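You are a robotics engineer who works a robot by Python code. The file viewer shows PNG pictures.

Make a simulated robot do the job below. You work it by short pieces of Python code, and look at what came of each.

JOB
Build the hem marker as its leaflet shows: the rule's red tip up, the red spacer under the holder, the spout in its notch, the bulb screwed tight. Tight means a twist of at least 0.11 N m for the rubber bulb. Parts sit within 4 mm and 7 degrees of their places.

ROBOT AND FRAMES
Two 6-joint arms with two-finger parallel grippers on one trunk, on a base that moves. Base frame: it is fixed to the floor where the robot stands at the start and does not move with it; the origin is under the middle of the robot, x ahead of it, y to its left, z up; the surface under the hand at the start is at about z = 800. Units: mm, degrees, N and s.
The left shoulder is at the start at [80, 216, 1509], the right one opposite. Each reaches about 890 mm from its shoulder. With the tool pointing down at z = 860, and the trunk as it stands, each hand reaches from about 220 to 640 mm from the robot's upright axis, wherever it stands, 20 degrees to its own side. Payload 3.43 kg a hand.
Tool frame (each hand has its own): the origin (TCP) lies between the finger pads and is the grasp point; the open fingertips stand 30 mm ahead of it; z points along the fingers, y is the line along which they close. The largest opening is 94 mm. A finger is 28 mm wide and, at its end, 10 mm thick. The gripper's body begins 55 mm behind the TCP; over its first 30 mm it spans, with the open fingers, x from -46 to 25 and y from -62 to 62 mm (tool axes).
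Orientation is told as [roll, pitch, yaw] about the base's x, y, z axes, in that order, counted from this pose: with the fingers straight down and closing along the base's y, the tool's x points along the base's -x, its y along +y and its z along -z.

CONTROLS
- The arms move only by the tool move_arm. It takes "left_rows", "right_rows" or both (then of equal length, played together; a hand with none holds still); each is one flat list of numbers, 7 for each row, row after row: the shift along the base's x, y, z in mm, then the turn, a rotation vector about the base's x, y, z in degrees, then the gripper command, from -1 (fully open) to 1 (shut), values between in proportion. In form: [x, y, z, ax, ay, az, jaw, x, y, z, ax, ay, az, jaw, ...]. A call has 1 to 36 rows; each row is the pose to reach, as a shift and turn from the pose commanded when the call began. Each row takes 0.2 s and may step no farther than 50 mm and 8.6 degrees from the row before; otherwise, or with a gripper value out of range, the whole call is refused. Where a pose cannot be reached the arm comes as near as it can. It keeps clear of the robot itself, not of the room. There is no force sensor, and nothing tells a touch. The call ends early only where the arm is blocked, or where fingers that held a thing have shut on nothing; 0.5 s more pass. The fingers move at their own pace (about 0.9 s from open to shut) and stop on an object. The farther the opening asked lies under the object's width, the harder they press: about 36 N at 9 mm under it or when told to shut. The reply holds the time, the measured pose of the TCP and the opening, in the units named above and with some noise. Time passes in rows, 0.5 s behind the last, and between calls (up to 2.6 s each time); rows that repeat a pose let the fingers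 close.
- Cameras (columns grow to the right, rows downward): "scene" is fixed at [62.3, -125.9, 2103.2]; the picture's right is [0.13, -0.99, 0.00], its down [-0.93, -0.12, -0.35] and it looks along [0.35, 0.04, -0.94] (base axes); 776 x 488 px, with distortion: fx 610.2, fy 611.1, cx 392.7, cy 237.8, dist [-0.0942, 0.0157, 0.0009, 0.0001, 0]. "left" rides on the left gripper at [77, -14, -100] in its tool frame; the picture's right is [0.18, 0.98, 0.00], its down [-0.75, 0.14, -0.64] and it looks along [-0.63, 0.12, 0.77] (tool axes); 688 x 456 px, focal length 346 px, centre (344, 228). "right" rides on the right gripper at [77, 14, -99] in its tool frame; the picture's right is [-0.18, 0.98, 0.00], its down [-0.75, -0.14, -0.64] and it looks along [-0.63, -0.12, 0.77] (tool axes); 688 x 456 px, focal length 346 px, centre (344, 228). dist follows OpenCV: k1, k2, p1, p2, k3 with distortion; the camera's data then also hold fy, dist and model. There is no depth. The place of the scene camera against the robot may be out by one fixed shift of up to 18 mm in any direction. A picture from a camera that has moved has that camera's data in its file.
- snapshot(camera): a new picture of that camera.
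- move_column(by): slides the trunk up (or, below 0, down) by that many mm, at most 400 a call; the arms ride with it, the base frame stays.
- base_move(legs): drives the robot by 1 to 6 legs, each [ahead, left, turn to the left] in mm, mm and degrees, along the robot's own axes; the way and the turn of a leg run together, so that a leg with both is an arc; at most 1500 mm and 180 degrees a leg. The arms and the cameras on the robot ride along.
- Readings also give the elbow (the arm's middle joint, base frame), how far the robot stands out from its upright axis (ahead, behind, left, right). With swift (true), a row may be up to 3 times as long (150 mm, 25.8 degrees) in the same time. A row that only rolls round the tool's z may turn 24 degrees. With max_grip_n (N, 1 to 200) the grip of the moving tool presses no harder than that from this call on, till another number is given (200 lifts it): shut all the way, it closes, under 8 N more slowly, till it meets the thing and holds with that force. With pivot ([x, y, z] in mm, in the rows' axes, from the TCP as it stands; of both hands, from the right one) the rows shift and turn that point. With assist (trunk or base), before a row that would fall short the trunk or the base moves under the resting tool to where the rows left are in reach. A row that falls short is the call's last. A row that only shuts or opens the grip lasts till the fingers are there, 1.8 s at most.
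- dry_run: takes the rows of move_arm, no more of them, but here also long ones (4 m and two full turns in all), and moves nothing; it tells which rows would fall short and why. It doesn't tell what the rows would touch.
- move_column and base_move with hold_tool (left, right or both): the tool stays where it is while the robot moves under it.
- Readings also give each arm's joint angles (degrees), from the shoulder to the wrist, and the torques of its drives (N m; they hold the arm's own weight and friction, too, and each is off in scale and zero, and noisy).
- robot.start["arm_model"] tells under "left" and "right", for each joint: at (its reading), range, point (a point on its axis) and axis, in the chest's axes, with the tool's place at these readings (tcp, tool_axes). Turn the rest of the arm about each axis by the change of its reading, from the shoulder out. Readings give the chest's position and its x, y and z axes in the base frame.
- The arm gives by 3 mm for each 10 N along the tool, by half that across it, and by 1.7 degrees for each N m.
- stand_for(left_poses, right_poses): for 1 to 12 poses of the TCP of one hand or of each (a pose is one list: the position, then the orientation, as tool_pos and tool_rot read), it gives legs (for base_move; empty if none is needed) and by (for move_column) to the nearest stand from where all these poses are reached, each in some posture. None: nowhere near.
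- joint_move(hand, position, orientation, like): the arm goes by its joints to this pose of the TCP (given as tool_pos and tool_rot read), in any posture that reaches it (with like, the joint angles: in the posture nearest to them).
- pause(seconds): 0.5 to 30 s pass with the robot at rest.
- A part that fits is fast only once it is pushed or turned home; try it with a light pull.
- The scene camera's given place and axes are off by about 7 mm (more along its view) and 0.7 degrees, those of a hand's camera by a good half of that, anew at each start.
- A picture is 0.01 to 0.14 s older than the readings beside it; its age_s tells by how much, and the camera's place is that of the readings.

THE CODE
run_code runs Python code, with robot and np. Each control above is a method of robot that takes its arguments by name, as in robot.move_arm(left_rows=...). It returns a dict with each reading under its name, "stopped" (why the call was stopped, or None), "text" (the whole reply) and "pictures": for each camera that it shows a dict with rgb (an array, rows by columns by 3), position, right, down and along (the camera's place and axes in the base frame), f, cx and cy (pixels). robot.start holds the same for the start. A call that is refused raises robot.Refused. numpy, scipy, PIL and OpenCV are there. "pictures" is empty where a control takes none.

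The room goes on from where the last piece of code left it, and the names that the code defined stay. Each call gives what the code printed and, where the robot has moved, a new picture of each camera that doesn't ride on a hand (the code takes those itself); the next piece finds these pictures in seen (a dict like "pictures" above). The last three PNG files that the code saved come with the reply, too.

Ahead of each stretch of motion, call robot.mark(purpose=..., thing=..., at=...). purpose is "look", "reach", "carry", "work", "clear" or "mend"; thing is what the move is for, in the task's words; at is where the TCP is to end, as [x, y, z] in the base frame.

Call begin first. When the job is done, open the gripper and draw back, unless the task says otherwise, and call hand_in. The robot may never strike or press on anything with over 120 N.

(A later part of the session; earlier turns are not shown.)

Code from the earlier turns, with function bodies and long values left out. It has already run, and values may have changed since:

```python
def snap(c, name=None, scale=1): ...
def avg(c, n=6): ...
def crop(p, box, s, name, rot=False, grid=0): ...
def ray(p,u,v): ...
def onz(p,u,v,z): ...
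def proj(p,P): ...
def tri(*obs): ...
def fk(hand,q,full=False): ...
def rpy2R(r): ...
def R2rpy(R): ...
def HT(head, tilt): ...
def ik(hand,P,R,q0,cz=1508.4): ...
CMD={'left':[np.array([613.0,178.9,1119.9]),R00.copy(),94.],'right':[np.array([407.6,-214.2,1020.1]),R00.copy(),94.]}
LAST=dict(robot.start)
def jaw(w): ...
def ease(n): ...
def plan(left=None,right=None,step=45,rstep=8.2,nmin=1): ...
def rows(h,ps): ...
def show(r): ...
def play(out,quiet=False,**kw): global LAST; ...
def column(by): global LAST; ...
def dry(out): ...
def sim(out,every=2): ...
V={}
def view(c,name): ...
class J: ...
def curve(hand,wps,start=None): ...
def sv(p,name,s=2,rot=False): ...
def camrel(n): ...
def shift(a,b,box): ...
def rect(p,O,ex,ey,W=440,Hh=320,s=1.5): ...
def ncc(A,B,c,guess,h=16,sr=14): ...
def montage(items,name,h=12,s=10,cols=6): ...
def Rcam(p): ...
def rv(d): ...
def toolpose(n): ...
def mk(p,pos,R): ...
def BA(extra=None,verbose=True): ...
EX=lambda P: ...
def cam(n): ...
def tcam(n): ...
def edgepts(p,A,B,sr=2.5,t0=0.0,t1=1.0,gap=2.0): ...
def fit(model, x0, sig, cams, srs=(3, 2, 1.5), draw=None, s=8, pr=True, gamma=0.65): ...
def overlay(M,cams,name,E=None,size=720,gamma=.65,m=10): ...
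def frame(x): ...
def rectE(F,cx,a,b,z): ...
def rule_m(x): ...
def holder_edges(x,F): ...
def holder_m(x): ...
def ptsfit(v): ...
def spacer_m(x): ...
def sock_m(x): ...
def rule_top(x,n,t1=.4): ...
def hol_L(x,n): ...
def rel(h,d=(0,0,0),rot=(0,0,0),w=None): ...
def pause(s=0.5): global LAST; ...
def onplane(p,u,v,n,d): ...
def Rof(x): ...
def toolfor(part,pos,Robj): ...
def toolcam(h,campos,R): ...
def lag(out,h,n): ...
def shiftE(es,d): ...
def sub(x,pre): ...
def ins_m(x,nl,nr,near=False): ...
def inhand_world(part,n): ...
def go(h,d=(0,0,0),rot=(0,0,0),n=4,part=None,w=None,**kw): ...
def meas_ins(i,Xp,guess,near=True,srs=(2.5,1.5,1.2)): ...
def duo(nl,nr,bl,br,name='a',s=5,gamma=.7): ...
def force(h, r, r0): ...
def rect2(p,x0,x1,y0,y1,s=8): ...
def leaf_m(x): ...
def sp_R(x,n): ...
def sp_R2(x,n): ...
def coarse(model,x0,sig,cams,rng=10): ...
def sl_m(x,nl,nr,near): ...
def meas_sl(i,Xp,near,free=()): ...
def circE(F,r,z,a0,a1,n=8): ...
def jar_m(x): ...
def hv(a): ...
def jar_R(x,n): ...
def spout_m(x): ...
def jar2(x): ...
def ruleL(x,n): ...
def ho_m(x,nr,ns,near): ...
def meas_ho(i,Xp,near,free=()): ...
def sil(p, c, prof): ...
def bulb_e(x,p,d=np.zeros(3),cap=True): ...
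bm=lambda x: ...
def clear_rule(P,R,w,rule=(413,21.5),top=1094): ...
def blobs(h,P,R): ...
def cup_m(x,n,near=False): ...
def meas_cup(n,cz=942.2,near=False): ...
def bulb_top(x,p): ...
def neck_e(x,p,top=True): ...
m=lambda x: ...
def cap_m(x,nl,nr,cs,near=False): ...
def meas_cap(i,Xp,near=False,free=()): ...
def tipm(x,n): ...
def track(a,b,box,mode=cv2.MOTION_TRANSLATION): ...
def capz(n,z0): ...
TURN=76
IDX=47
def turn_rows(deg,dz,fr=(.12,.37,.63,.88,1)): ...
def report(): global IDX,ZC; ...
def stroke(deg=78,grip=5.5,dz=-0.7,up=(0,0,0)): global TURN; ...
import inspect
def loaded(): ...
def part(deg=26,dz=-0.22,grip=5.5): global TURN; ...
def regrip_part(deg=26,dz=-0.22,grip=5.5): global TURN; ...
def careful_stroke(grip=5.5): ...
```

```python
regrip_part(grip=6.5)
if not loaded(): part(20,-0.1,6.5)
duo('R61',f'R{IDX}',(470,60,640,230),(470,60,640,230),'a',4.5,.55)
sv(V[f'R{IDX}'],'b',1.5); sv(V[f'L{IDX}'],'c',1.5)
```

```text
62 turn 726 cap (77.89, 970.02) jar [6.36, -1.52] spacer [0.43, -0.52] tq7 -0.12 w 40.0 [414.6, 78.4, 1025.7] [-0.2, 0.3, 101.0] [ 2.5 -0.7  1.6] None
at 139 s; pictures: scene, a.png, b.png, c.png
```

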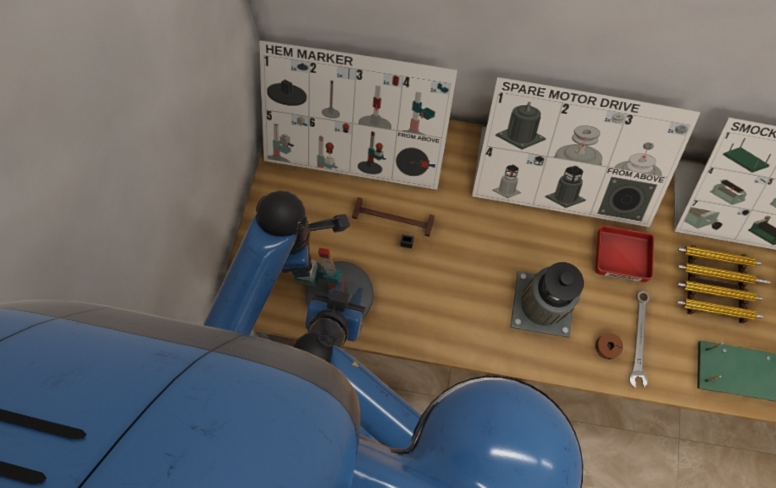

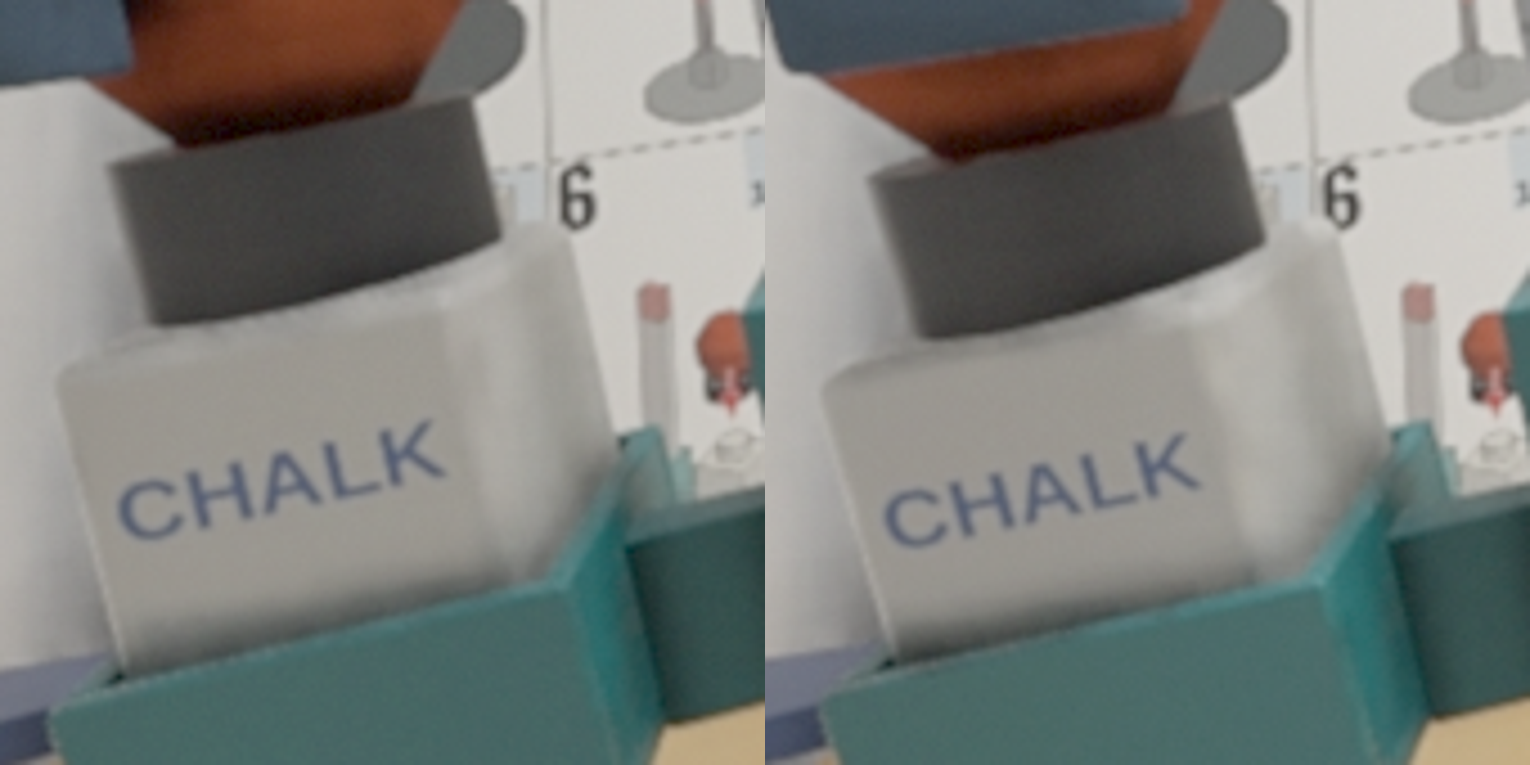

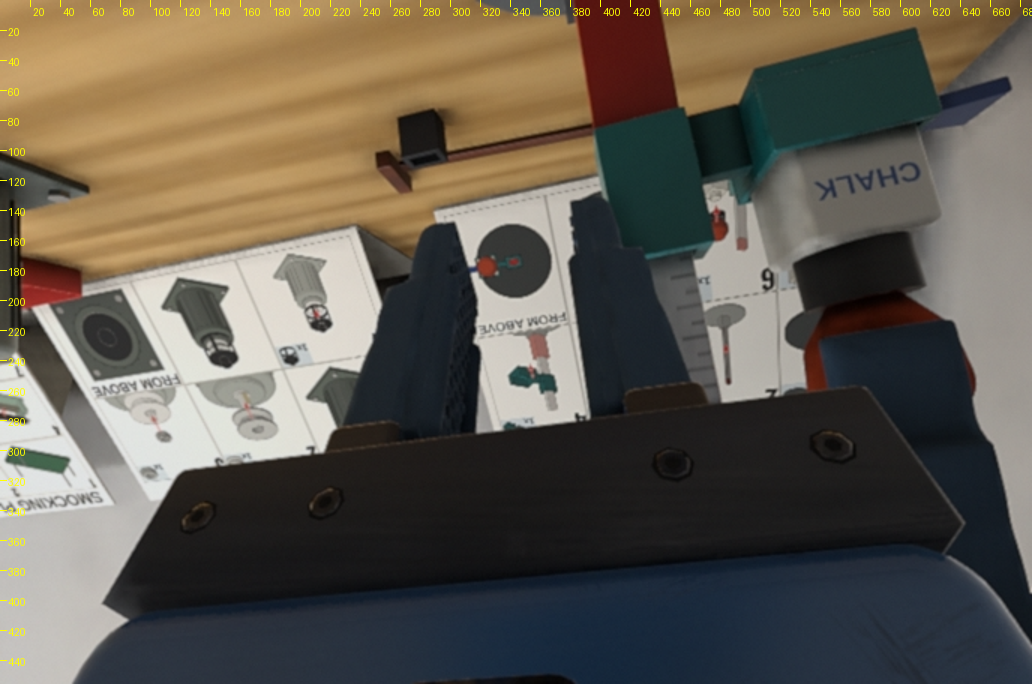

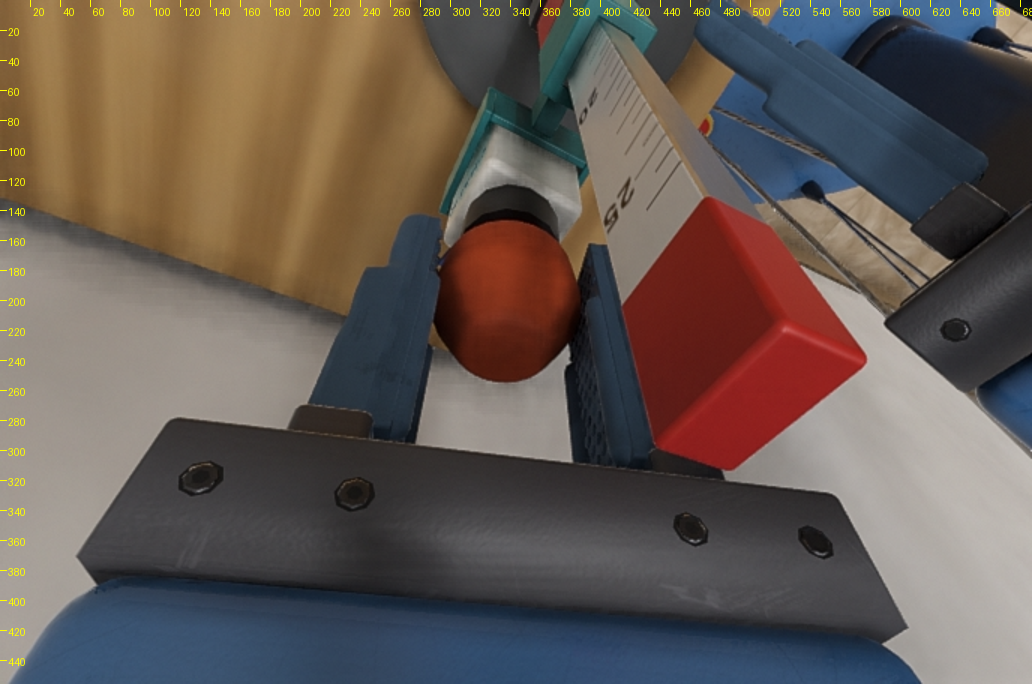

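```python
T=[]
for k in range(6):
    r=robot.snapshot(camera='left')
    T.append((r.get('left_joint torques',[None]*7)[6], r.get('left_tool_rot')))
print(T)
if T[0][0] is None or len(set(t[0] for t in T))==1:
    T=[]
    for k in range(3):
        pause(0.5); T.append((LAST['left_joint torques'][6],LAST['left_tool_rot']))
    print(T)
duo('L59','L62',(270,0,450,180),(270,0,450,180),'a',4.3,.7)
```

```text
[(None, None), (None, None), (None, None), (None, None), (None, None), (None, None)]
t 139.6 stopped None chest [0.2, 1.0, 1500.6]
left [ 414.7   78.3 1025.8] [-0.2, 0.2, 100.8] w 40.1 err [-2.  -0.9  0.5] [-0.2 -0.2  0.3] 
    q [-22.2, 2.8, 0.0, 110.5, 0.1, -113.1, 123.1] tq [-0.93, 8.05, -0.26, 6.22, 0.14, -0.73, 0.01]
right [358.5 -13.4 981.8] [0.0, -42.9, -8.0] w 30.4 err [2.5 0.6 0.8] [0.  0.1 0. ] 
    q [-57.7, -14.8, 0.0, 110.2, -39.3, -77.9, 68.2] tq [0.06, 4.63, -0.08, 6.82, -0.7, 0.31, -0.07]
t 140.1 stopped None chest [0.1, 1.0, 1500.6]
left [ 414.6   78.3 1025.8] [-0.2, 0.3, 101.0] w 40.1 err [-2.1 -0.9  0.5] [-0.3 -0.3  0.5] 
    q [-22.2, 2.8, 0.0, 110.5, 0.0, -113.1, 123.1] tq [-0.84, 8.02, -0.31, 6.02, 0.16, -0.75, -0.03]
right [358.4 -13.5 981.8] [0.0, -42.9, -8.0] w 30.4 err [2.4 0.5 0.8] [0.  0.1 0. ] 
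    q [-57.7, -14.8, 0.0, 110.2, -39.3, -77.9, 68.2] tq [-0.07, 4.39, -0.18, 6.69, -0.73, 0.31, -0.07]
t 140.6 stopped None chest [0.1, 1.0, 1500.6]
left [ 414.6   78.3 1025.8] [-0.2, 0.3, 101.0] w 40.1 err [-2.1 -0.9  0.5] [-0.3 -0.3  0.5] 
    q [-22.2, 2.8, 0.0, 110.6, 0.0, -113.1, 123.1] tq [-0.64, 8.05, -0.58, 5.97, 0.2, -0.74, -0.04]
right [358.4 -13.5 981.8] [0.0, -42.9, -8.1] w 30.4 err [2.4 0.5 0.8] [ 0.   0.1 -0.1] 
    q [-57.7, -14.8, 0.0, 110.2, -39.3, -77.9, 68.2] tq [-0.13, 4.52, -0.13, 6.71, -0.72, 0.33, -0.08]
[(0.01, [-0.2, 0.2, 100.8]), (-0.03, [-0.2, 0.3, 101.0]), (-0.04, [-0.2, 0.3, 101.0])]
at 141 s; pictures: scene, a.png
```

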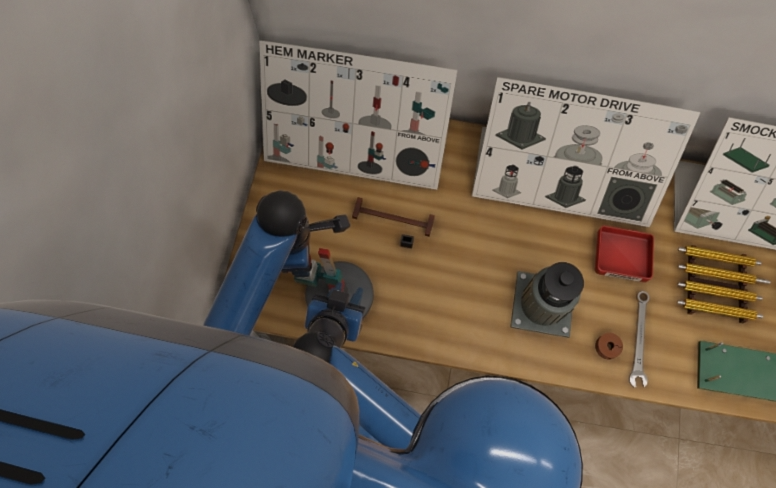

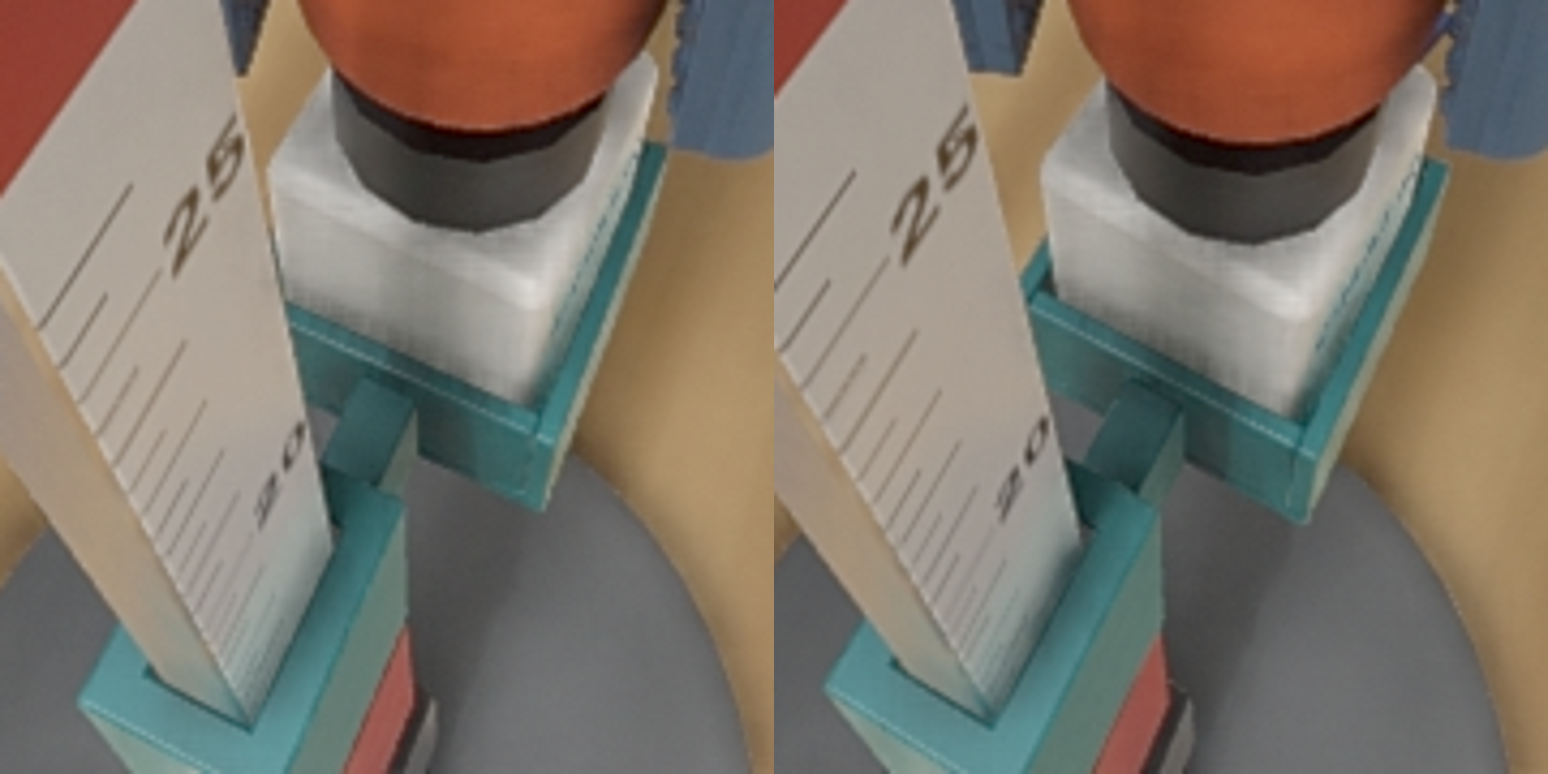

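```python
robot.mark(purpose='work', thing='screw the bulb tight', at=[415,78,1025])
part(6,0,8)
T=[LAST['left_joint torques'][6]]
for k in range(2):
    r=robot.pause(seconds=0.5); T.append(r['left_joint torques'][6]); print(r['left_tool_rot'])
print(T)
duo('R62',f'R{IDX}',(470,60,640,230),(470,60,640,230),'a',4.5,.55)
duo('L62',f'L{IDX}',(270,0,450,180),(270,0,450,180),'b',4.3,.7)
```

```text
63 turn 732 cap (76.06, 970.32) jar [3.7, 0.45] spacer [-0.69, -0.1] tq7 -0.18 w 40.0 [415.8, 78.5, 1026.5] [-0.3, 0.2, 95.1] [4.1 1.4 5. ] None
[-0.3, 0.2, 95.1]
[-0.3, 0.2, 95.1]
[-0.18, -0.13, -0.14]
at 142 s; pictures: scene, a.png, b.png
```

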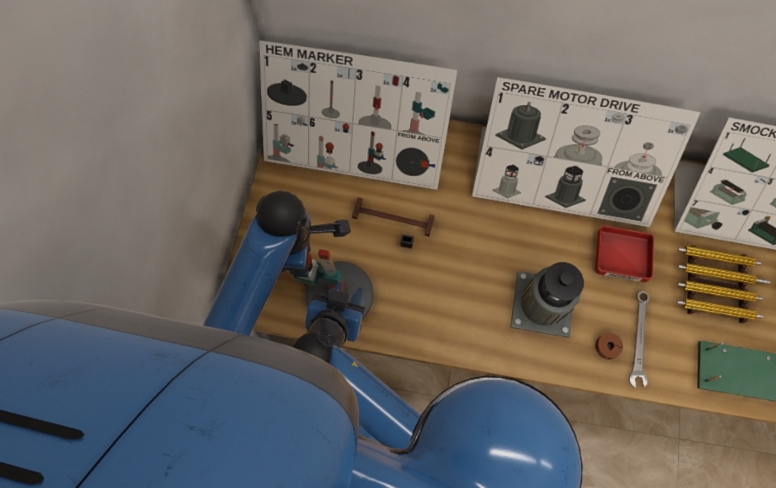

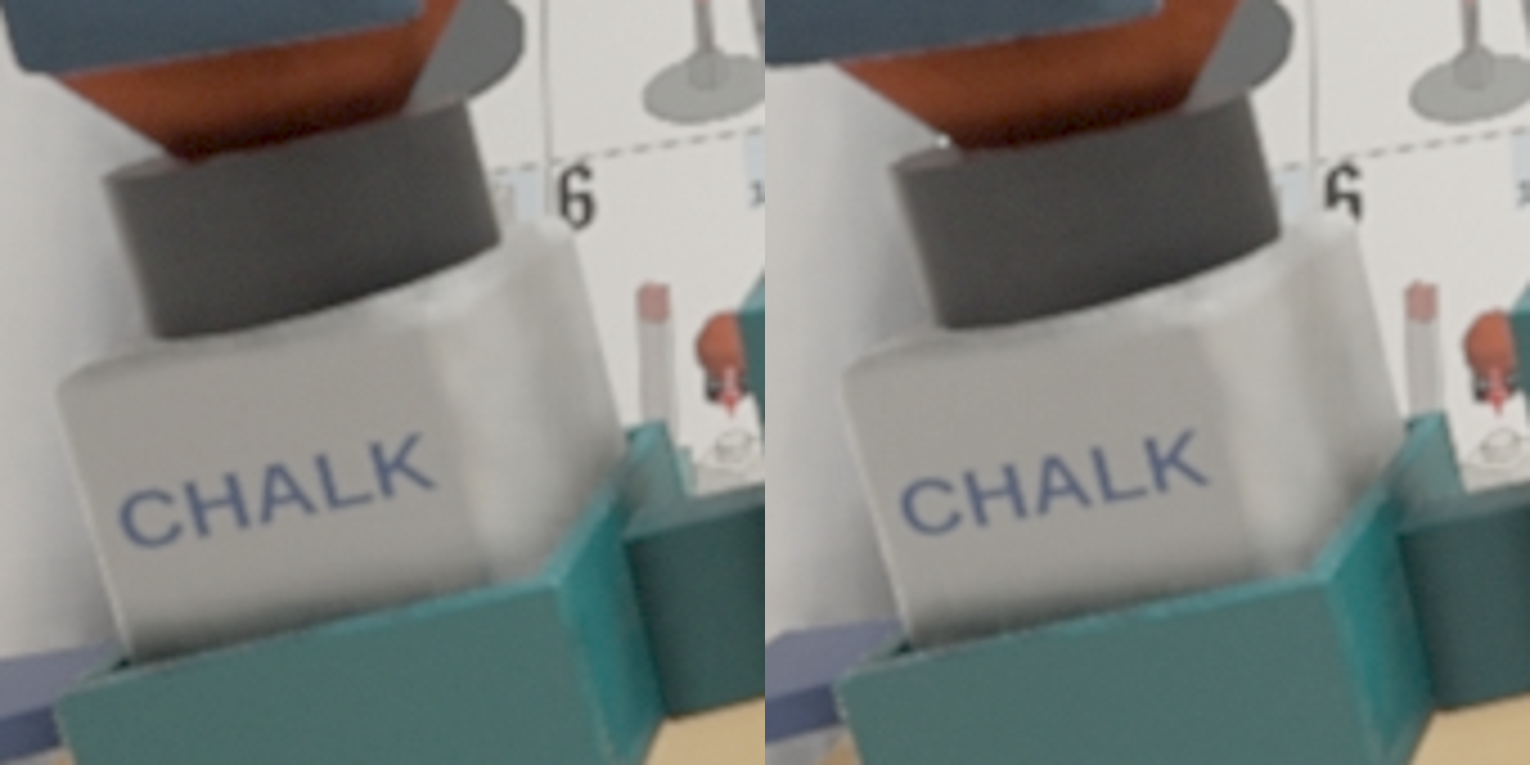

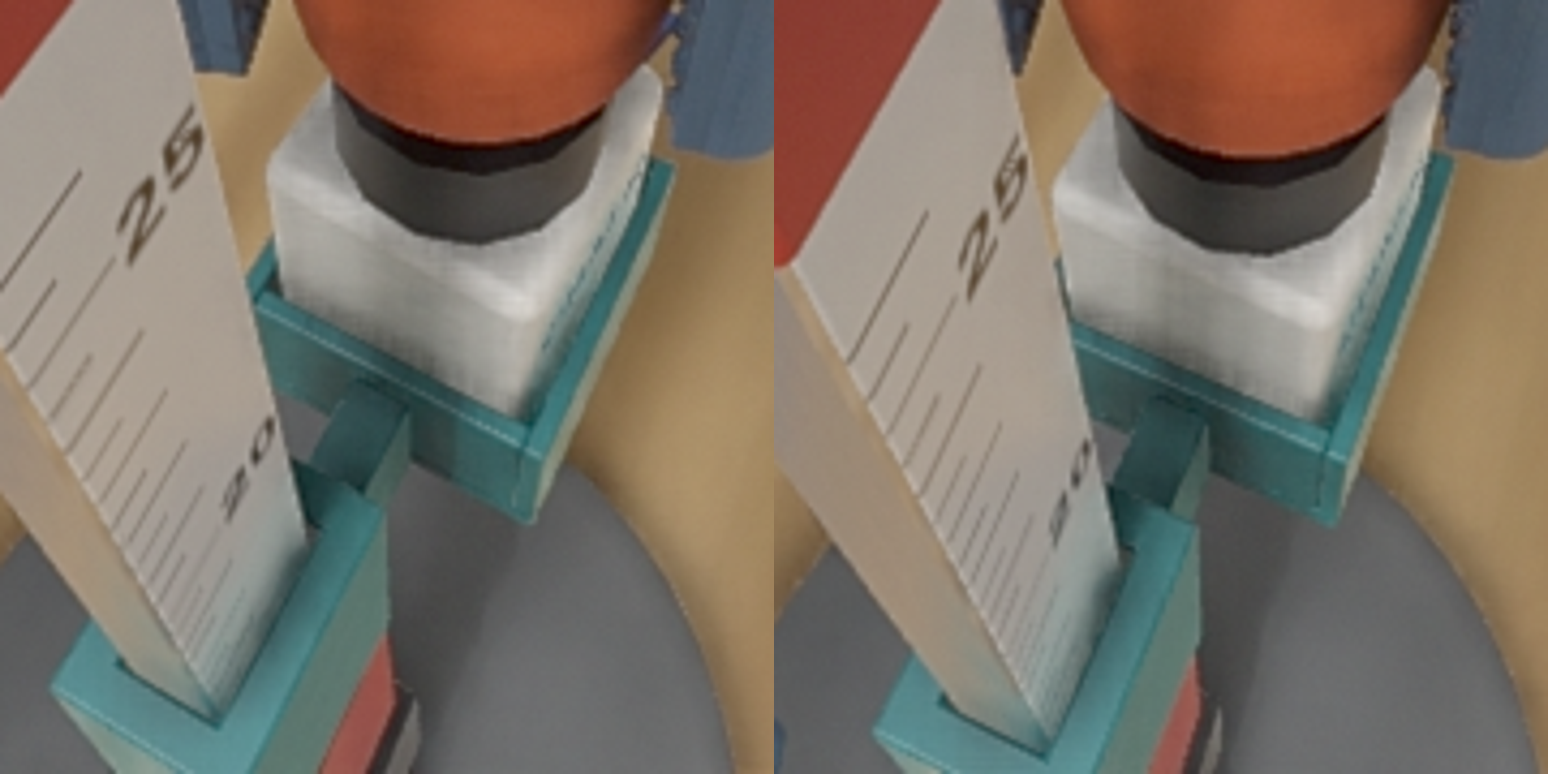

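```python
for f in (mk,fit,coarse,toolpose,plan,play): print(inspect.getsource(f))
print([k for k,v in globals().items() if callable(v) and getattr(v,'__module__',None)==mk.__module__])
p=dict(V['L63']); p['rgb']=(255*(p['rgb']/255.)**.7).astype(np.uint8)
crop(p,(280,0,450,175),7,'a',grid=10)
```

```text
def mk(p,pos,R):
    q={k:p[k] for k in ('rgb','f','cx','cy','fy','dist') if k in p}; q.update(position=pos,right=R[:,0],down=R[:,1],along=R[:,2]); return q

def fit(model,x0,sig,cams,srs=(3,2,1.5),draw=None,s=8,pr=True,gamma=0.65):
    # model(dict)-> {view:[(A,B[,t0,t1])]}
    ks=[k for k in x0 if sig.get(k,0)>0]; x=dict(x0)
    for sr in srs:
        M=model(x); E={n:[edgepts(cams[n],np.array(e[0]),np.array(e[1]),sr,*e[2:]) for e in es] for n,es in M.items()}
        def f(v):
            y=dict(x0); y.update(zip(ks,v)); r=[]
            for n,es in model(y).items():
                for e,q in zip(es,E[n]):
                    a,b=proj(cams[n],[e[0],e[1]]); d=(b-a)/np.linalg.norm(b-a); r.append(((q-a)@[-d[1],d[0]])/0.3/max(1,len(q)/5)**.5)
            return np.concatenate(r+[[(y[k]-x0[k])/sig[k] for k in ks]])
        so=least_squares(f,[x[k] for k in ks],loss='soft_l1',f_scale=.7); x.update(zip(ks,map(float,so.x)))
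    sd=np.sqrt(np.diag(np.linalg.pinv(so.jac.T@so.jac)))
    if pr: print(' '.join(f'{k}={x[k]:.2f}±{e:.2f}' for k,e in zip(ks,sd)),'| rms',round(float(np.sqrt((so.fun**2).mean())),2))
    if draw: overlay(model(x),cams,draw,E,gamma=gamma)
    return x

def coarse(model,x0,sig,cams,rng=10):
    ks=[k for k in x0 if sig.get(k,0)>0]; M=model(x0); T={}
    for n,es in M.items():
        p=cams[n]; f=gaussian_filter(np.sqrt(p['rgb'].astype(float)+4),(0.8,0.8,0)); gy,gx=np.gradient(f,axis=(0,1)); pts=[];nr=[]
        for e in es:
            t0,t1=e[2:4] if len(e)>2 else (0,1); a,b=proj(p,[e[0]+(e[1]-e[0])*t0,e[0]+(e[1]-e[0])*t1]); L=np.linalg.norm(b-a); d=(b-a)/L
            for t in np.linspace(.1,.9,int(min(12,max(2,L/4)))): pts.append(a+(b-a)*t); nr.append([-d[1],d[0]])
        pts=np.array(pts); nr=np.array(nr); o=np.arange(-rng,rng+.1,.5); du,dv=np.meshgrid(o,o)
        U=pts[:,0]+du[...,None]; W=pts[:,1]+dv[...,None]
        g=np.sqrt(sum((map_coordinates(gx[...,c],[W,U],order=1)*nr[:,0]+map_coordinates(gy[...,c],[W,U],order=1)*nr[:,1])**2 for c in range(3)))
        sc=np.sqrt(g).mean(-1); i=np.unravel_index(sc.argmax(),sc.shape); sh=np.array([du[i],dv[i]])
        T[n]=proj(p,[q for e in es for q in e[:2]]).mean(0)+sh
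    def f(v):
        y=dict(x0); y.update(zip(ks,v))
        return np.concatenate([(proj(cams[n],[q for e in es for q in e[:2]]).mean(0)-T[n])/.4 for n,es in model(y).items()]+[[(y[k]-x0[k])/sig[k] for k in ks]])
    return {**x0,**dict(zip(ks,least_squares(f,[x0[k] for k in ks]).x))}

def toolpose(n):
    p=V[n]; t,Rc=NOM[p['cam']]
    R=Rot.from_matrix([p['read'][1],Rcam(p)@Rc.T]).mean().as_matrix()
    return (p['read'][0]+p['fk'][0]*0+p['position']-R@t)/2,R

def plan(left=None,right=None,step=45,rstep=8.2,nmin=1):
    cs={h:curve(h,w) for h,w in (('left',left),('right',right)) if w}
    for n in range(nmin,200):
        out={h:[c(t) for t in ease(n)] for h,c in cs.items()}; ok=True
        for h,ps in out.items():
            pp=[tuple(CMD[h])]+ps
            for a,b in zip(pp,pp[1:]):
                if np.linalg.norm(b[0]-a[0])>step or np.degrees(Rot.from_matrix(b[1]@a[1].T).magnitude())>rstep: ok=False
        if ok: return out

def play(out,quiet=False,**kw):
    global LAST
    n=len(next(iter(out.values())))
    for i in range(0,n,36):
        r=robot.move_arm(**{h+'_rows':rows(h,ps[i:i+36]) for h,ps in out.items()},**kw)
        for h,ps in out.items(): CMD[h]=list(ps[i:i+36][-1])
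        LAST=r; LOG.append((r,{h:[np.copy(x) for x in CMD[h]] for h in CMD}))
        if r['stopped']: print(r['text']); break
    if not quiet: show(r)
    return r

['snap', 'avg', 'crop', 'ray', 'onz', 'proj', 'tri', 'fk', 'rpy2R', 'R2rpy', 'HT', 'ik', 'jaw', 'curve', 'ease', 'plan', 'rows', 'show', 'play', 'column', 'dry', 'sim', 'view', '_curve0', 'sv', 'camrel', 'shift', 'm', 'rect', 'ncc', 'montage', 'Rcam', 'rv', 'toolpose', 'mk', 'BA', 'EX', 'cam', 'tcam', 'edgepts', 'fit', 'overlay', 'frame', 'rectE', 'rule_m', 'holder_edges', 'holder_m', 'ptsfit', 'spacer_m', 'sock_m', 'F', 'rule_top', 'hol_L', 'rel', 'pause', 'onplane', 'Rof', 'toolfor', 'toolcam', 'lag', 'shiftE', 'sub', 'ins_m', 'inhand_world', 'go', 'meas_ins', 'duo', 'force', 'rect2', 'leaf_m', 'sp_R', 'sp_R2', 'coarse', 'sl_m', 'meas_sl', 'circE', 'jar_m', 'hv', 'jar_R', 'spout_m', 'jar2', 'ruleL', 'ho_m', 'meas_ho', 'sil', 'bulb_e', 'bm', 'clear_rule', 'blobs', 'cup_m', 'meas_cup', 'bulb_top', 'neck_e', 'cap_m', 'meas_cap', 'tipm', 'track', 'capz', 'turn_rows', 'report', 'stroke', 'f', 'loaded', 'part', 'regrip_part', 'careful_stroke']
at 142 s; pictures: a.png
```

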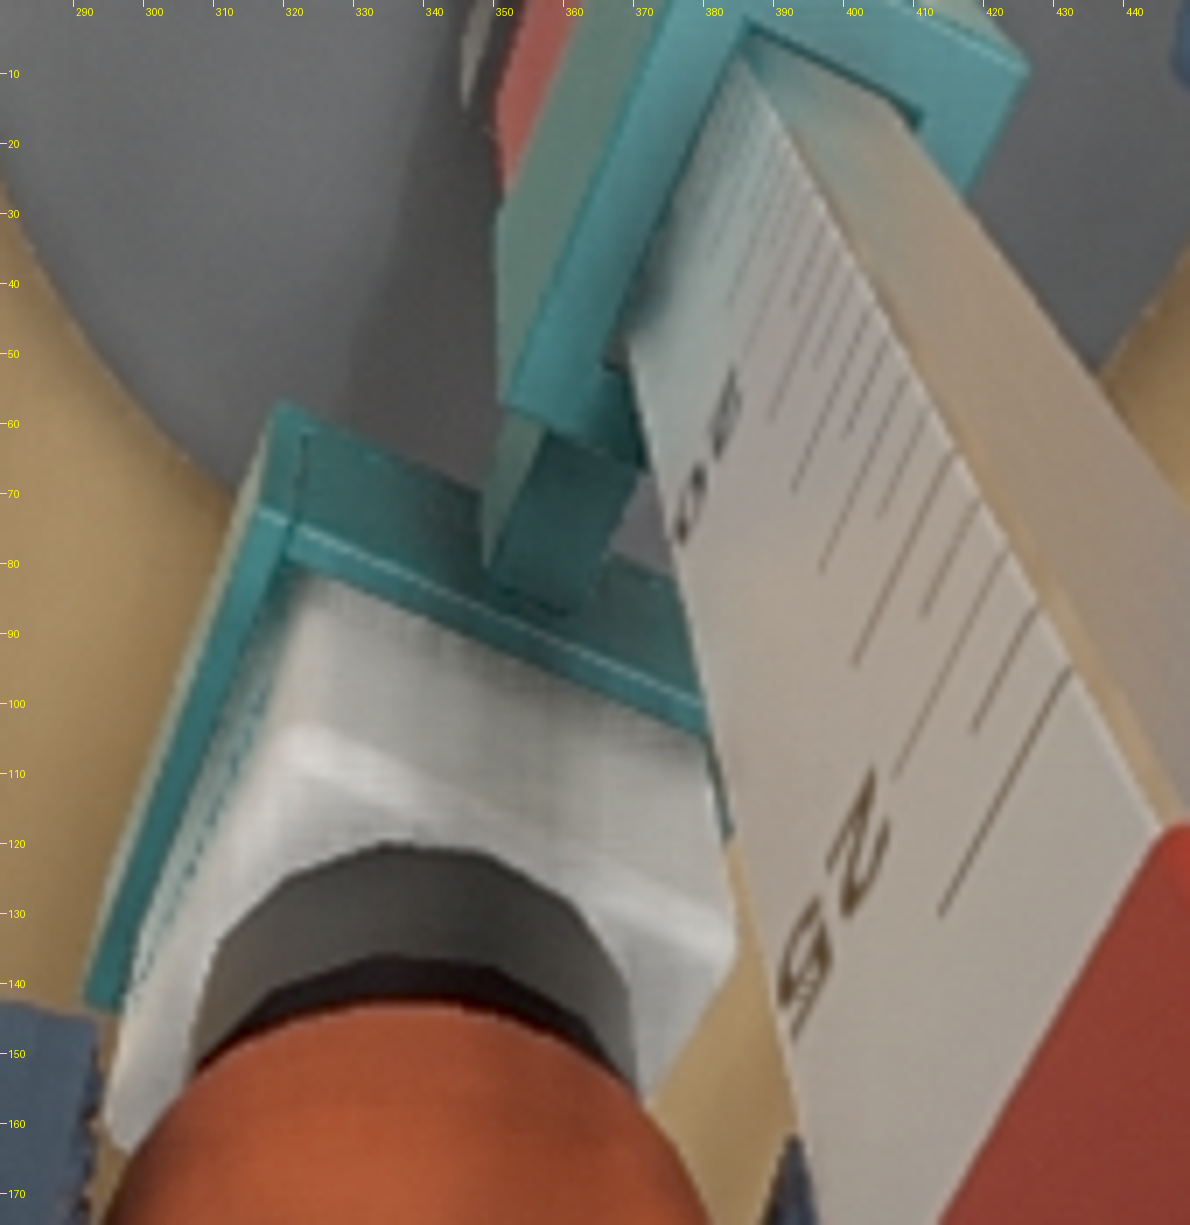

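```python
def yawof(n,a,b,z,box=(280,0),s=7):
    c=cam(n); A,B=[onz(c,box[0]+q[0]/s-.5,box[1]+q[1]/s-.5,z) if onz.__code__.co_argcount==4 else onz(c,(box[0]+q[0]/s-.5,box[1]+q[1]/s-.5),z) for q in (a,b)]
    d=B-A; y=np.degrees(np.arctan2(d[1],d[0])); return round((y+45)%90-45,1),A.round(1),B.round(1)
print('cup rim back',yawof('L63',(262,510),(700,708),940))
print('cup rim side',yawof('L63',(258,510),(85,1000),940))
print('sleeve side',yawof('L63',(672,5),(507,400),950))
print('jar top back',yawof('L63',(310,745),(720,935),964))
print('jar top side',yawof('L63',(736,955),(650,1105),964))
print('rule ticks',yawof('L63',(1070,668),(940,915),1015),yawof('L63',(1005,555),(895,780),1005),yawof('L63',(955,455),(857,665),995))
print('rule tip edge',yawof('L63',(1160,835),(942,1220),1075))
```

```text
cup rim back (np.float64(-8.1), array([434.9,  52.4, 940. ]), array([399.4,  57.5, 940. ]))
cup rim side (np.float64(-7.6), array([435.2,  52.5, 940. ]), array([440.8,  94.1, 940. ]))
sleeve side (np.float64(-8.3), array([417. ,  14.1, 950. ]), array([420.5,  38.2, 950. ]))
jar top back (np.float64(-9.9), array([428.4,  59.3, 964. ]), array([397.2,  64.7, 964. ]))
jar top side (np.float64(-9.5), array([395.6,  65.9, 964. ]), array([397.7,  78.8, 964. ]))
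rule ticks (np.float64(-5.0), array([ 397.6,   27.6, 1015. ]), array([ 398.7,   40.2, 1015. ])) (np.float64(-4.7), array([ 399.6,   26.1, 1005. ]), array([ 400.6,   37.8, 1005. ])) (np.float64(-4.8), array([401.2,  24.5, 995. ]), array([402.2,  35.7, 995. ]))
rule tip edge (np.float64(-4.6), array([ 413.5,   14.8, 1075. ]), array([ 414.4,   25.2, 1075. ]))
at 142 s; pictures: none, as the robot has not moved
```

```python
robot.mark(purpose='work', thing='square the jar and holder within their play', at=[415,78,1025])
P,R,_=CMD['left']
play({'left':[(P+[0,0,-.2*f],rv([0,0,6*f])@R,0) for f in (.5,1)]},quiet=True,max_grip_n=8); TURN-=6; report()
p=dict(V[f'L{IDX}']); p['rgb']=(255*(p['rgb']/255.)**.7).astype(np.uint8)
crop(p,(280,0,450,175),7,'a',grid=10)
duo('R47',f'R{IDX}',(470,20,680,230),(470,20,680,230),'b',3.6,.55)
```

```text
64 turn 726 cap (76.7, 969.14) jar [1.31, -2.36] spacer [-1.06, -0.2] tq7 0.15 w 39.9 [412.4, 78.5, 1026.8] [0.0, 0.1, 100.2] [0.4 1.8 5.9] None
at 143 s; pictures: scene, a.png, b.png
```

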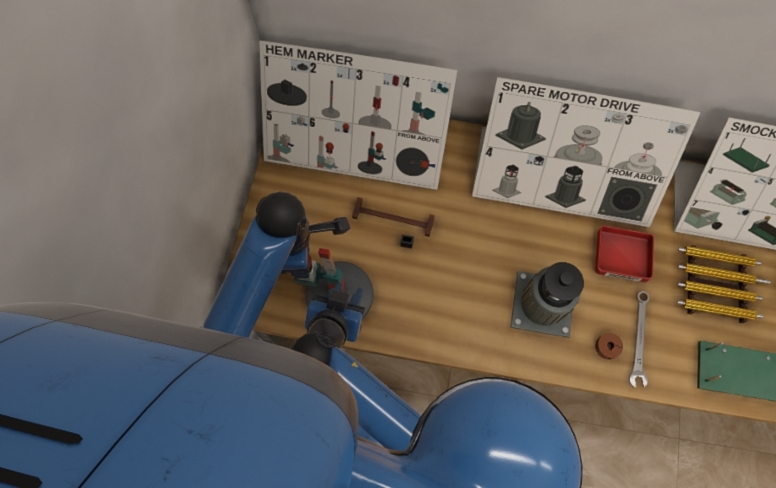

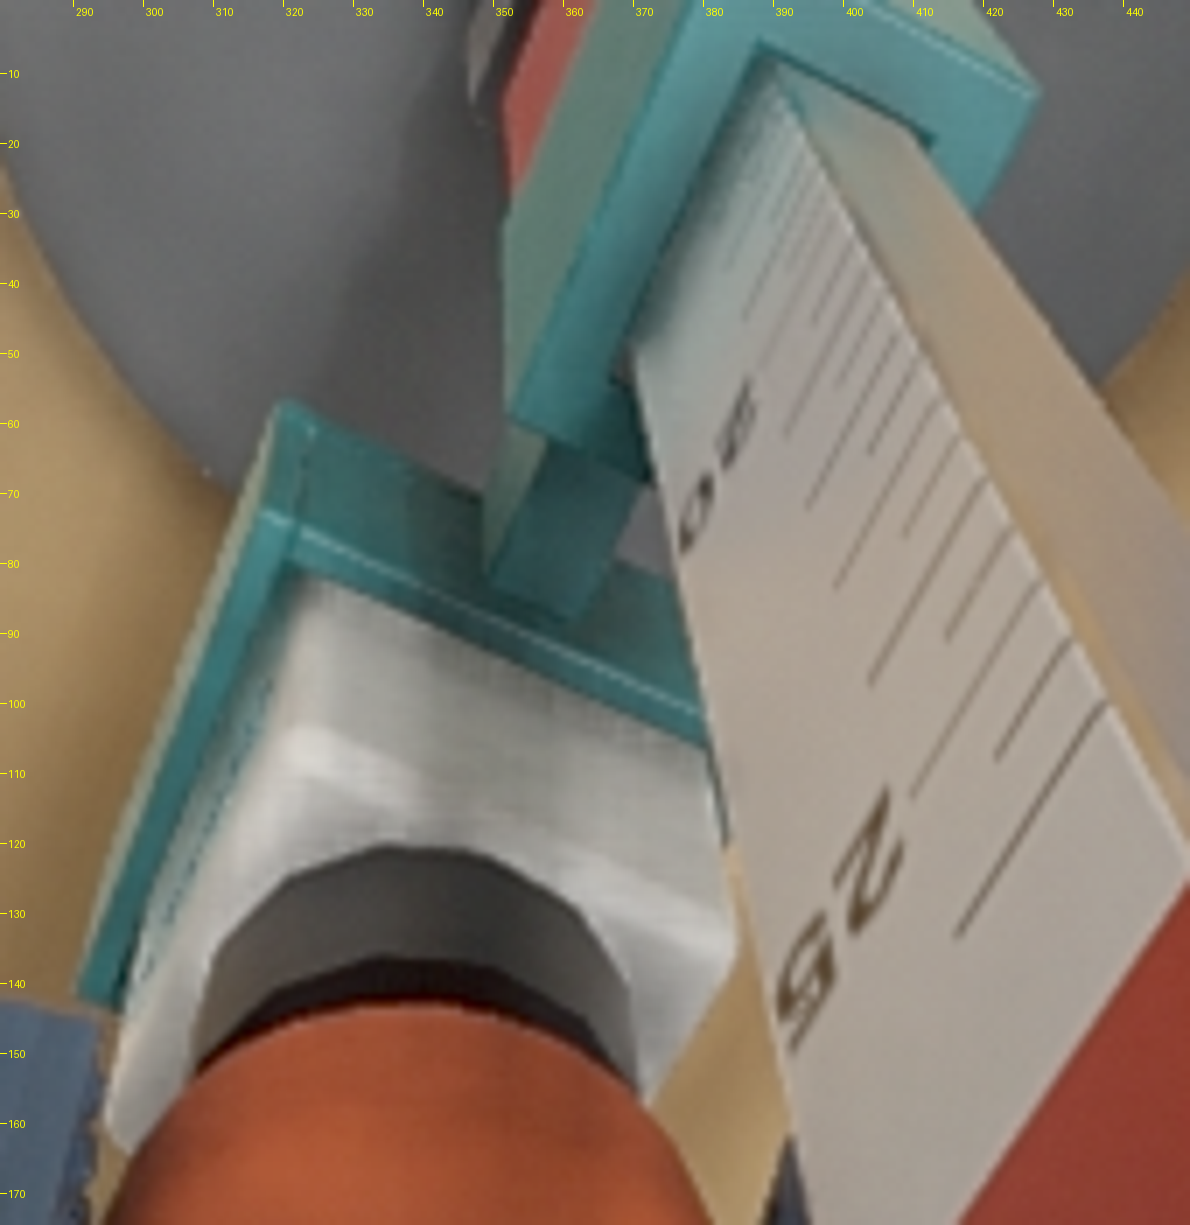

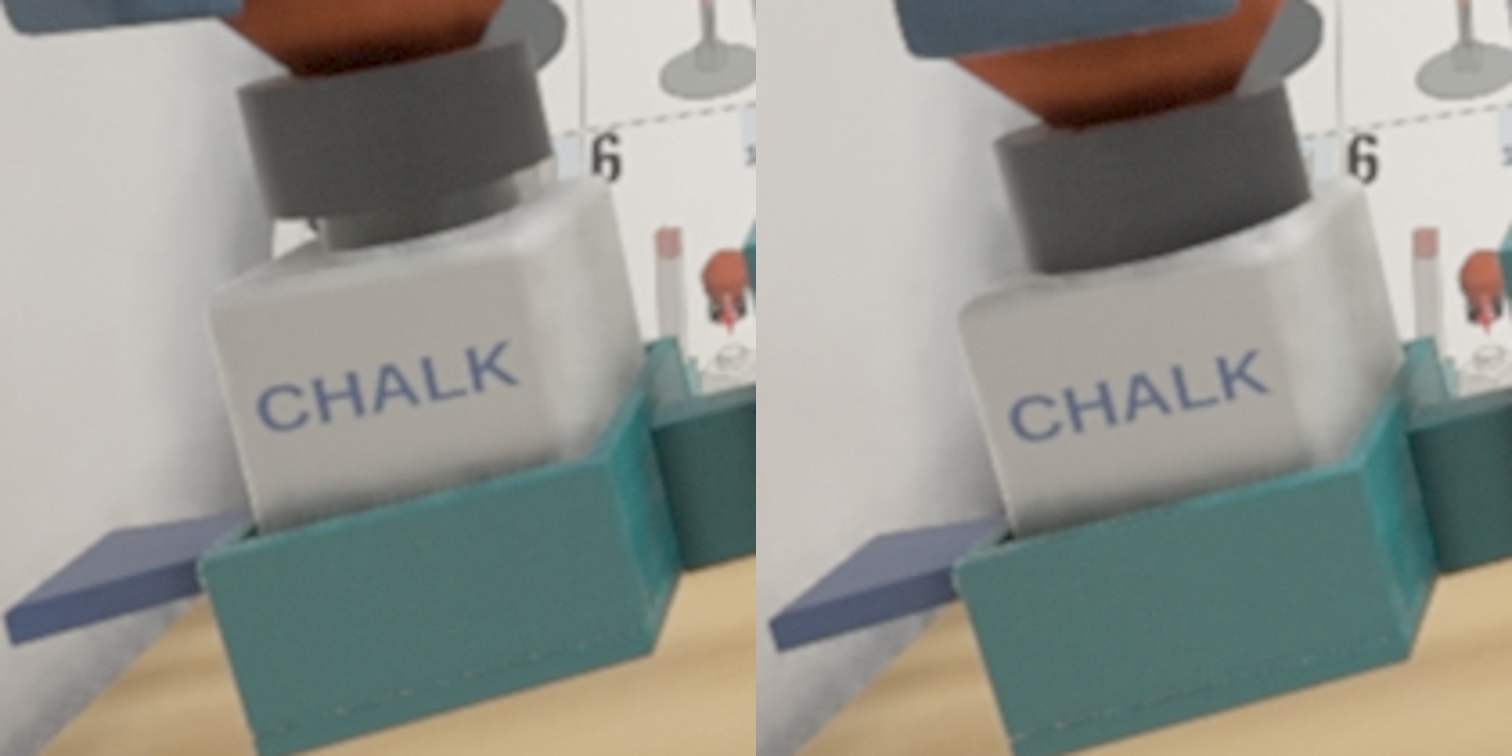

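```python
print('cup',yawof('L64',(264,512),(702,716),942),yawof('L64',(260,510),(78,992),942),'jar',yawof('L64',(310,745),(720,935),964),'rule',yawof('L64',(1105,703),(957,938),1000))
P,R,_=CMD['left']; d=np.array([np.cos(np.radians(100.5)),np.sin(np.radians(100.5)),0])
wl=CMD['left'][2]; CMD['left'][2]=60
out=plan(left=[(P+d*45+[0,0,3],R,60),(P+d*105+[-10,0,4],HT(92,0),60)],right=[(np.array([335,-105,975.]),HT(22,43),30)],nmin=6)
CMD['left'][2]=wl
sim(out); dry(out)
print([round(clear_rule(p+[-2.5,-1,0],r,w,(413.3,25.1)),1) for p,r,w in [(P,R,60)]+out['left']])
```

```text
cup (np.float64(-3.8), array([433.2,  54.1, 942. ]), array([397.5,  56.5, 942. ])) (np.float64(-3.8), array([433.5,  54. , 942. ]), array([436.3,  95.1, 942. ])) jar (np.float64(-4.9), array([426.3,  60.9, 964. ]), array([394.7,  63.6, 964. ])) rule (np.float64(-4.3), array([ 390.8,   31. , 1000. ]), array([ 391.9,   45.3, 1000. ]))
left 0 [ 415.6   87.7 1025.8] [ -20.8    2.4    0.   110.9    0.  -113.3  121.3] 0.0
left 2 [ 406.3  131.8 1028.3] [ -14.4   -0.9    0.   115.1    0.  -114.2  113.7] 0.0
left 4 [ 391.1  174.5 1029.1] [  -7.5   -4.4    0.   119.     0.  -114.6  100.6] 0.0
left 5 [ 387.6  182.4 1029.1] [  -6.1   -5.1    0.   119.7    0.  -114.6   98.1] 0.0
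right 0 [354.3 -21.2 980.5] [-57.2 -17.1   0.  111.6 -38.8 -75.3  66.4] 0.0
right 2 [345.5 -59.5 978. ] [-47.9 -26.8   0.  117.8 -31.1 -59.8  49.2] 0.0
right 4 [336.7 -97.8 975.5] [-29.9 -34.    0.  121.1  -9.9 -45.   14.5] 0.0
right 5 [ 335. -105.  975.] [-25.2 -34.9   0.  121.4  -3.2 -43.6   4.6] 0.0
every row is in reach
[np.float64(13.1), np.float64(13.8), np.float64(15.4), np.float64(16.3), np.float64(27.9), np.float64(45.3), np.float64(52.6)]
at 143 s; pictures: scene
```

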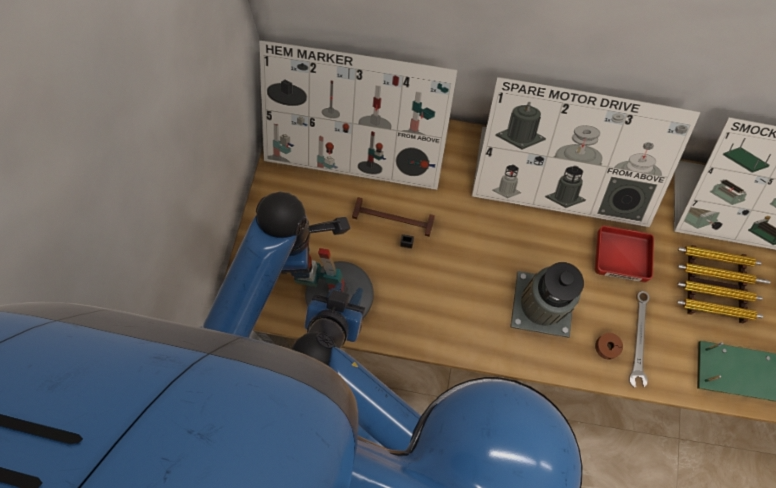

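```python
robot.mark(purpose='clear', thing='the finished hem marker', at=[388,182,1029])
P,R,_=CMD['left']
out2={'left':[(P,R,60)]+out['left'],'right':[tuple(CMD['right'])]+out['right']}
play(out2,max_grip_n=200)
view('left','Lend'); view('right','Rend'); view('scene','Send')
for n,o in (('Lend','a'),('Rend','b')):
    p=dict(V[n]); p['rgb']=(255*(p['rgb']/255.)**.75).astype(np.uint8); sv(p,o,2,True)
crop(V['Send'],(245,30,470,340),4,'c')
```

```text
t 145.3 stopped None chest [0.3, 0.1, 1498.8]
left [ 386.5  180.5 1030.1] [0.1, 0.1, 91.9] w 59.8 err [-1.1 -1.9  1. ] [-0.1  0.1 -0.1] 
    q [-6.5, -5.2, 0.0, 120.0, 0.1, -114.9, 98.5] tq [-0.35, 7.09, -0.42, 6.63, -0.13, -0.22, 0.17]
right [ 337.1 -103.3  977.5] [0.1, -43.1, 21.8] w 30.4 err [2.1 1.7 2.5] [ 0.1 -0.1 -0.1] 
    q [-25.3, -34.5, 0.0, 121.6, -3.1, -44.1, 4.7] tq [-0.45, -0.73, -0.44, 6.85, -0.05, 0.73, 0.0]
at 145 s; pictures: scene, a.png, b.png, c.png
```

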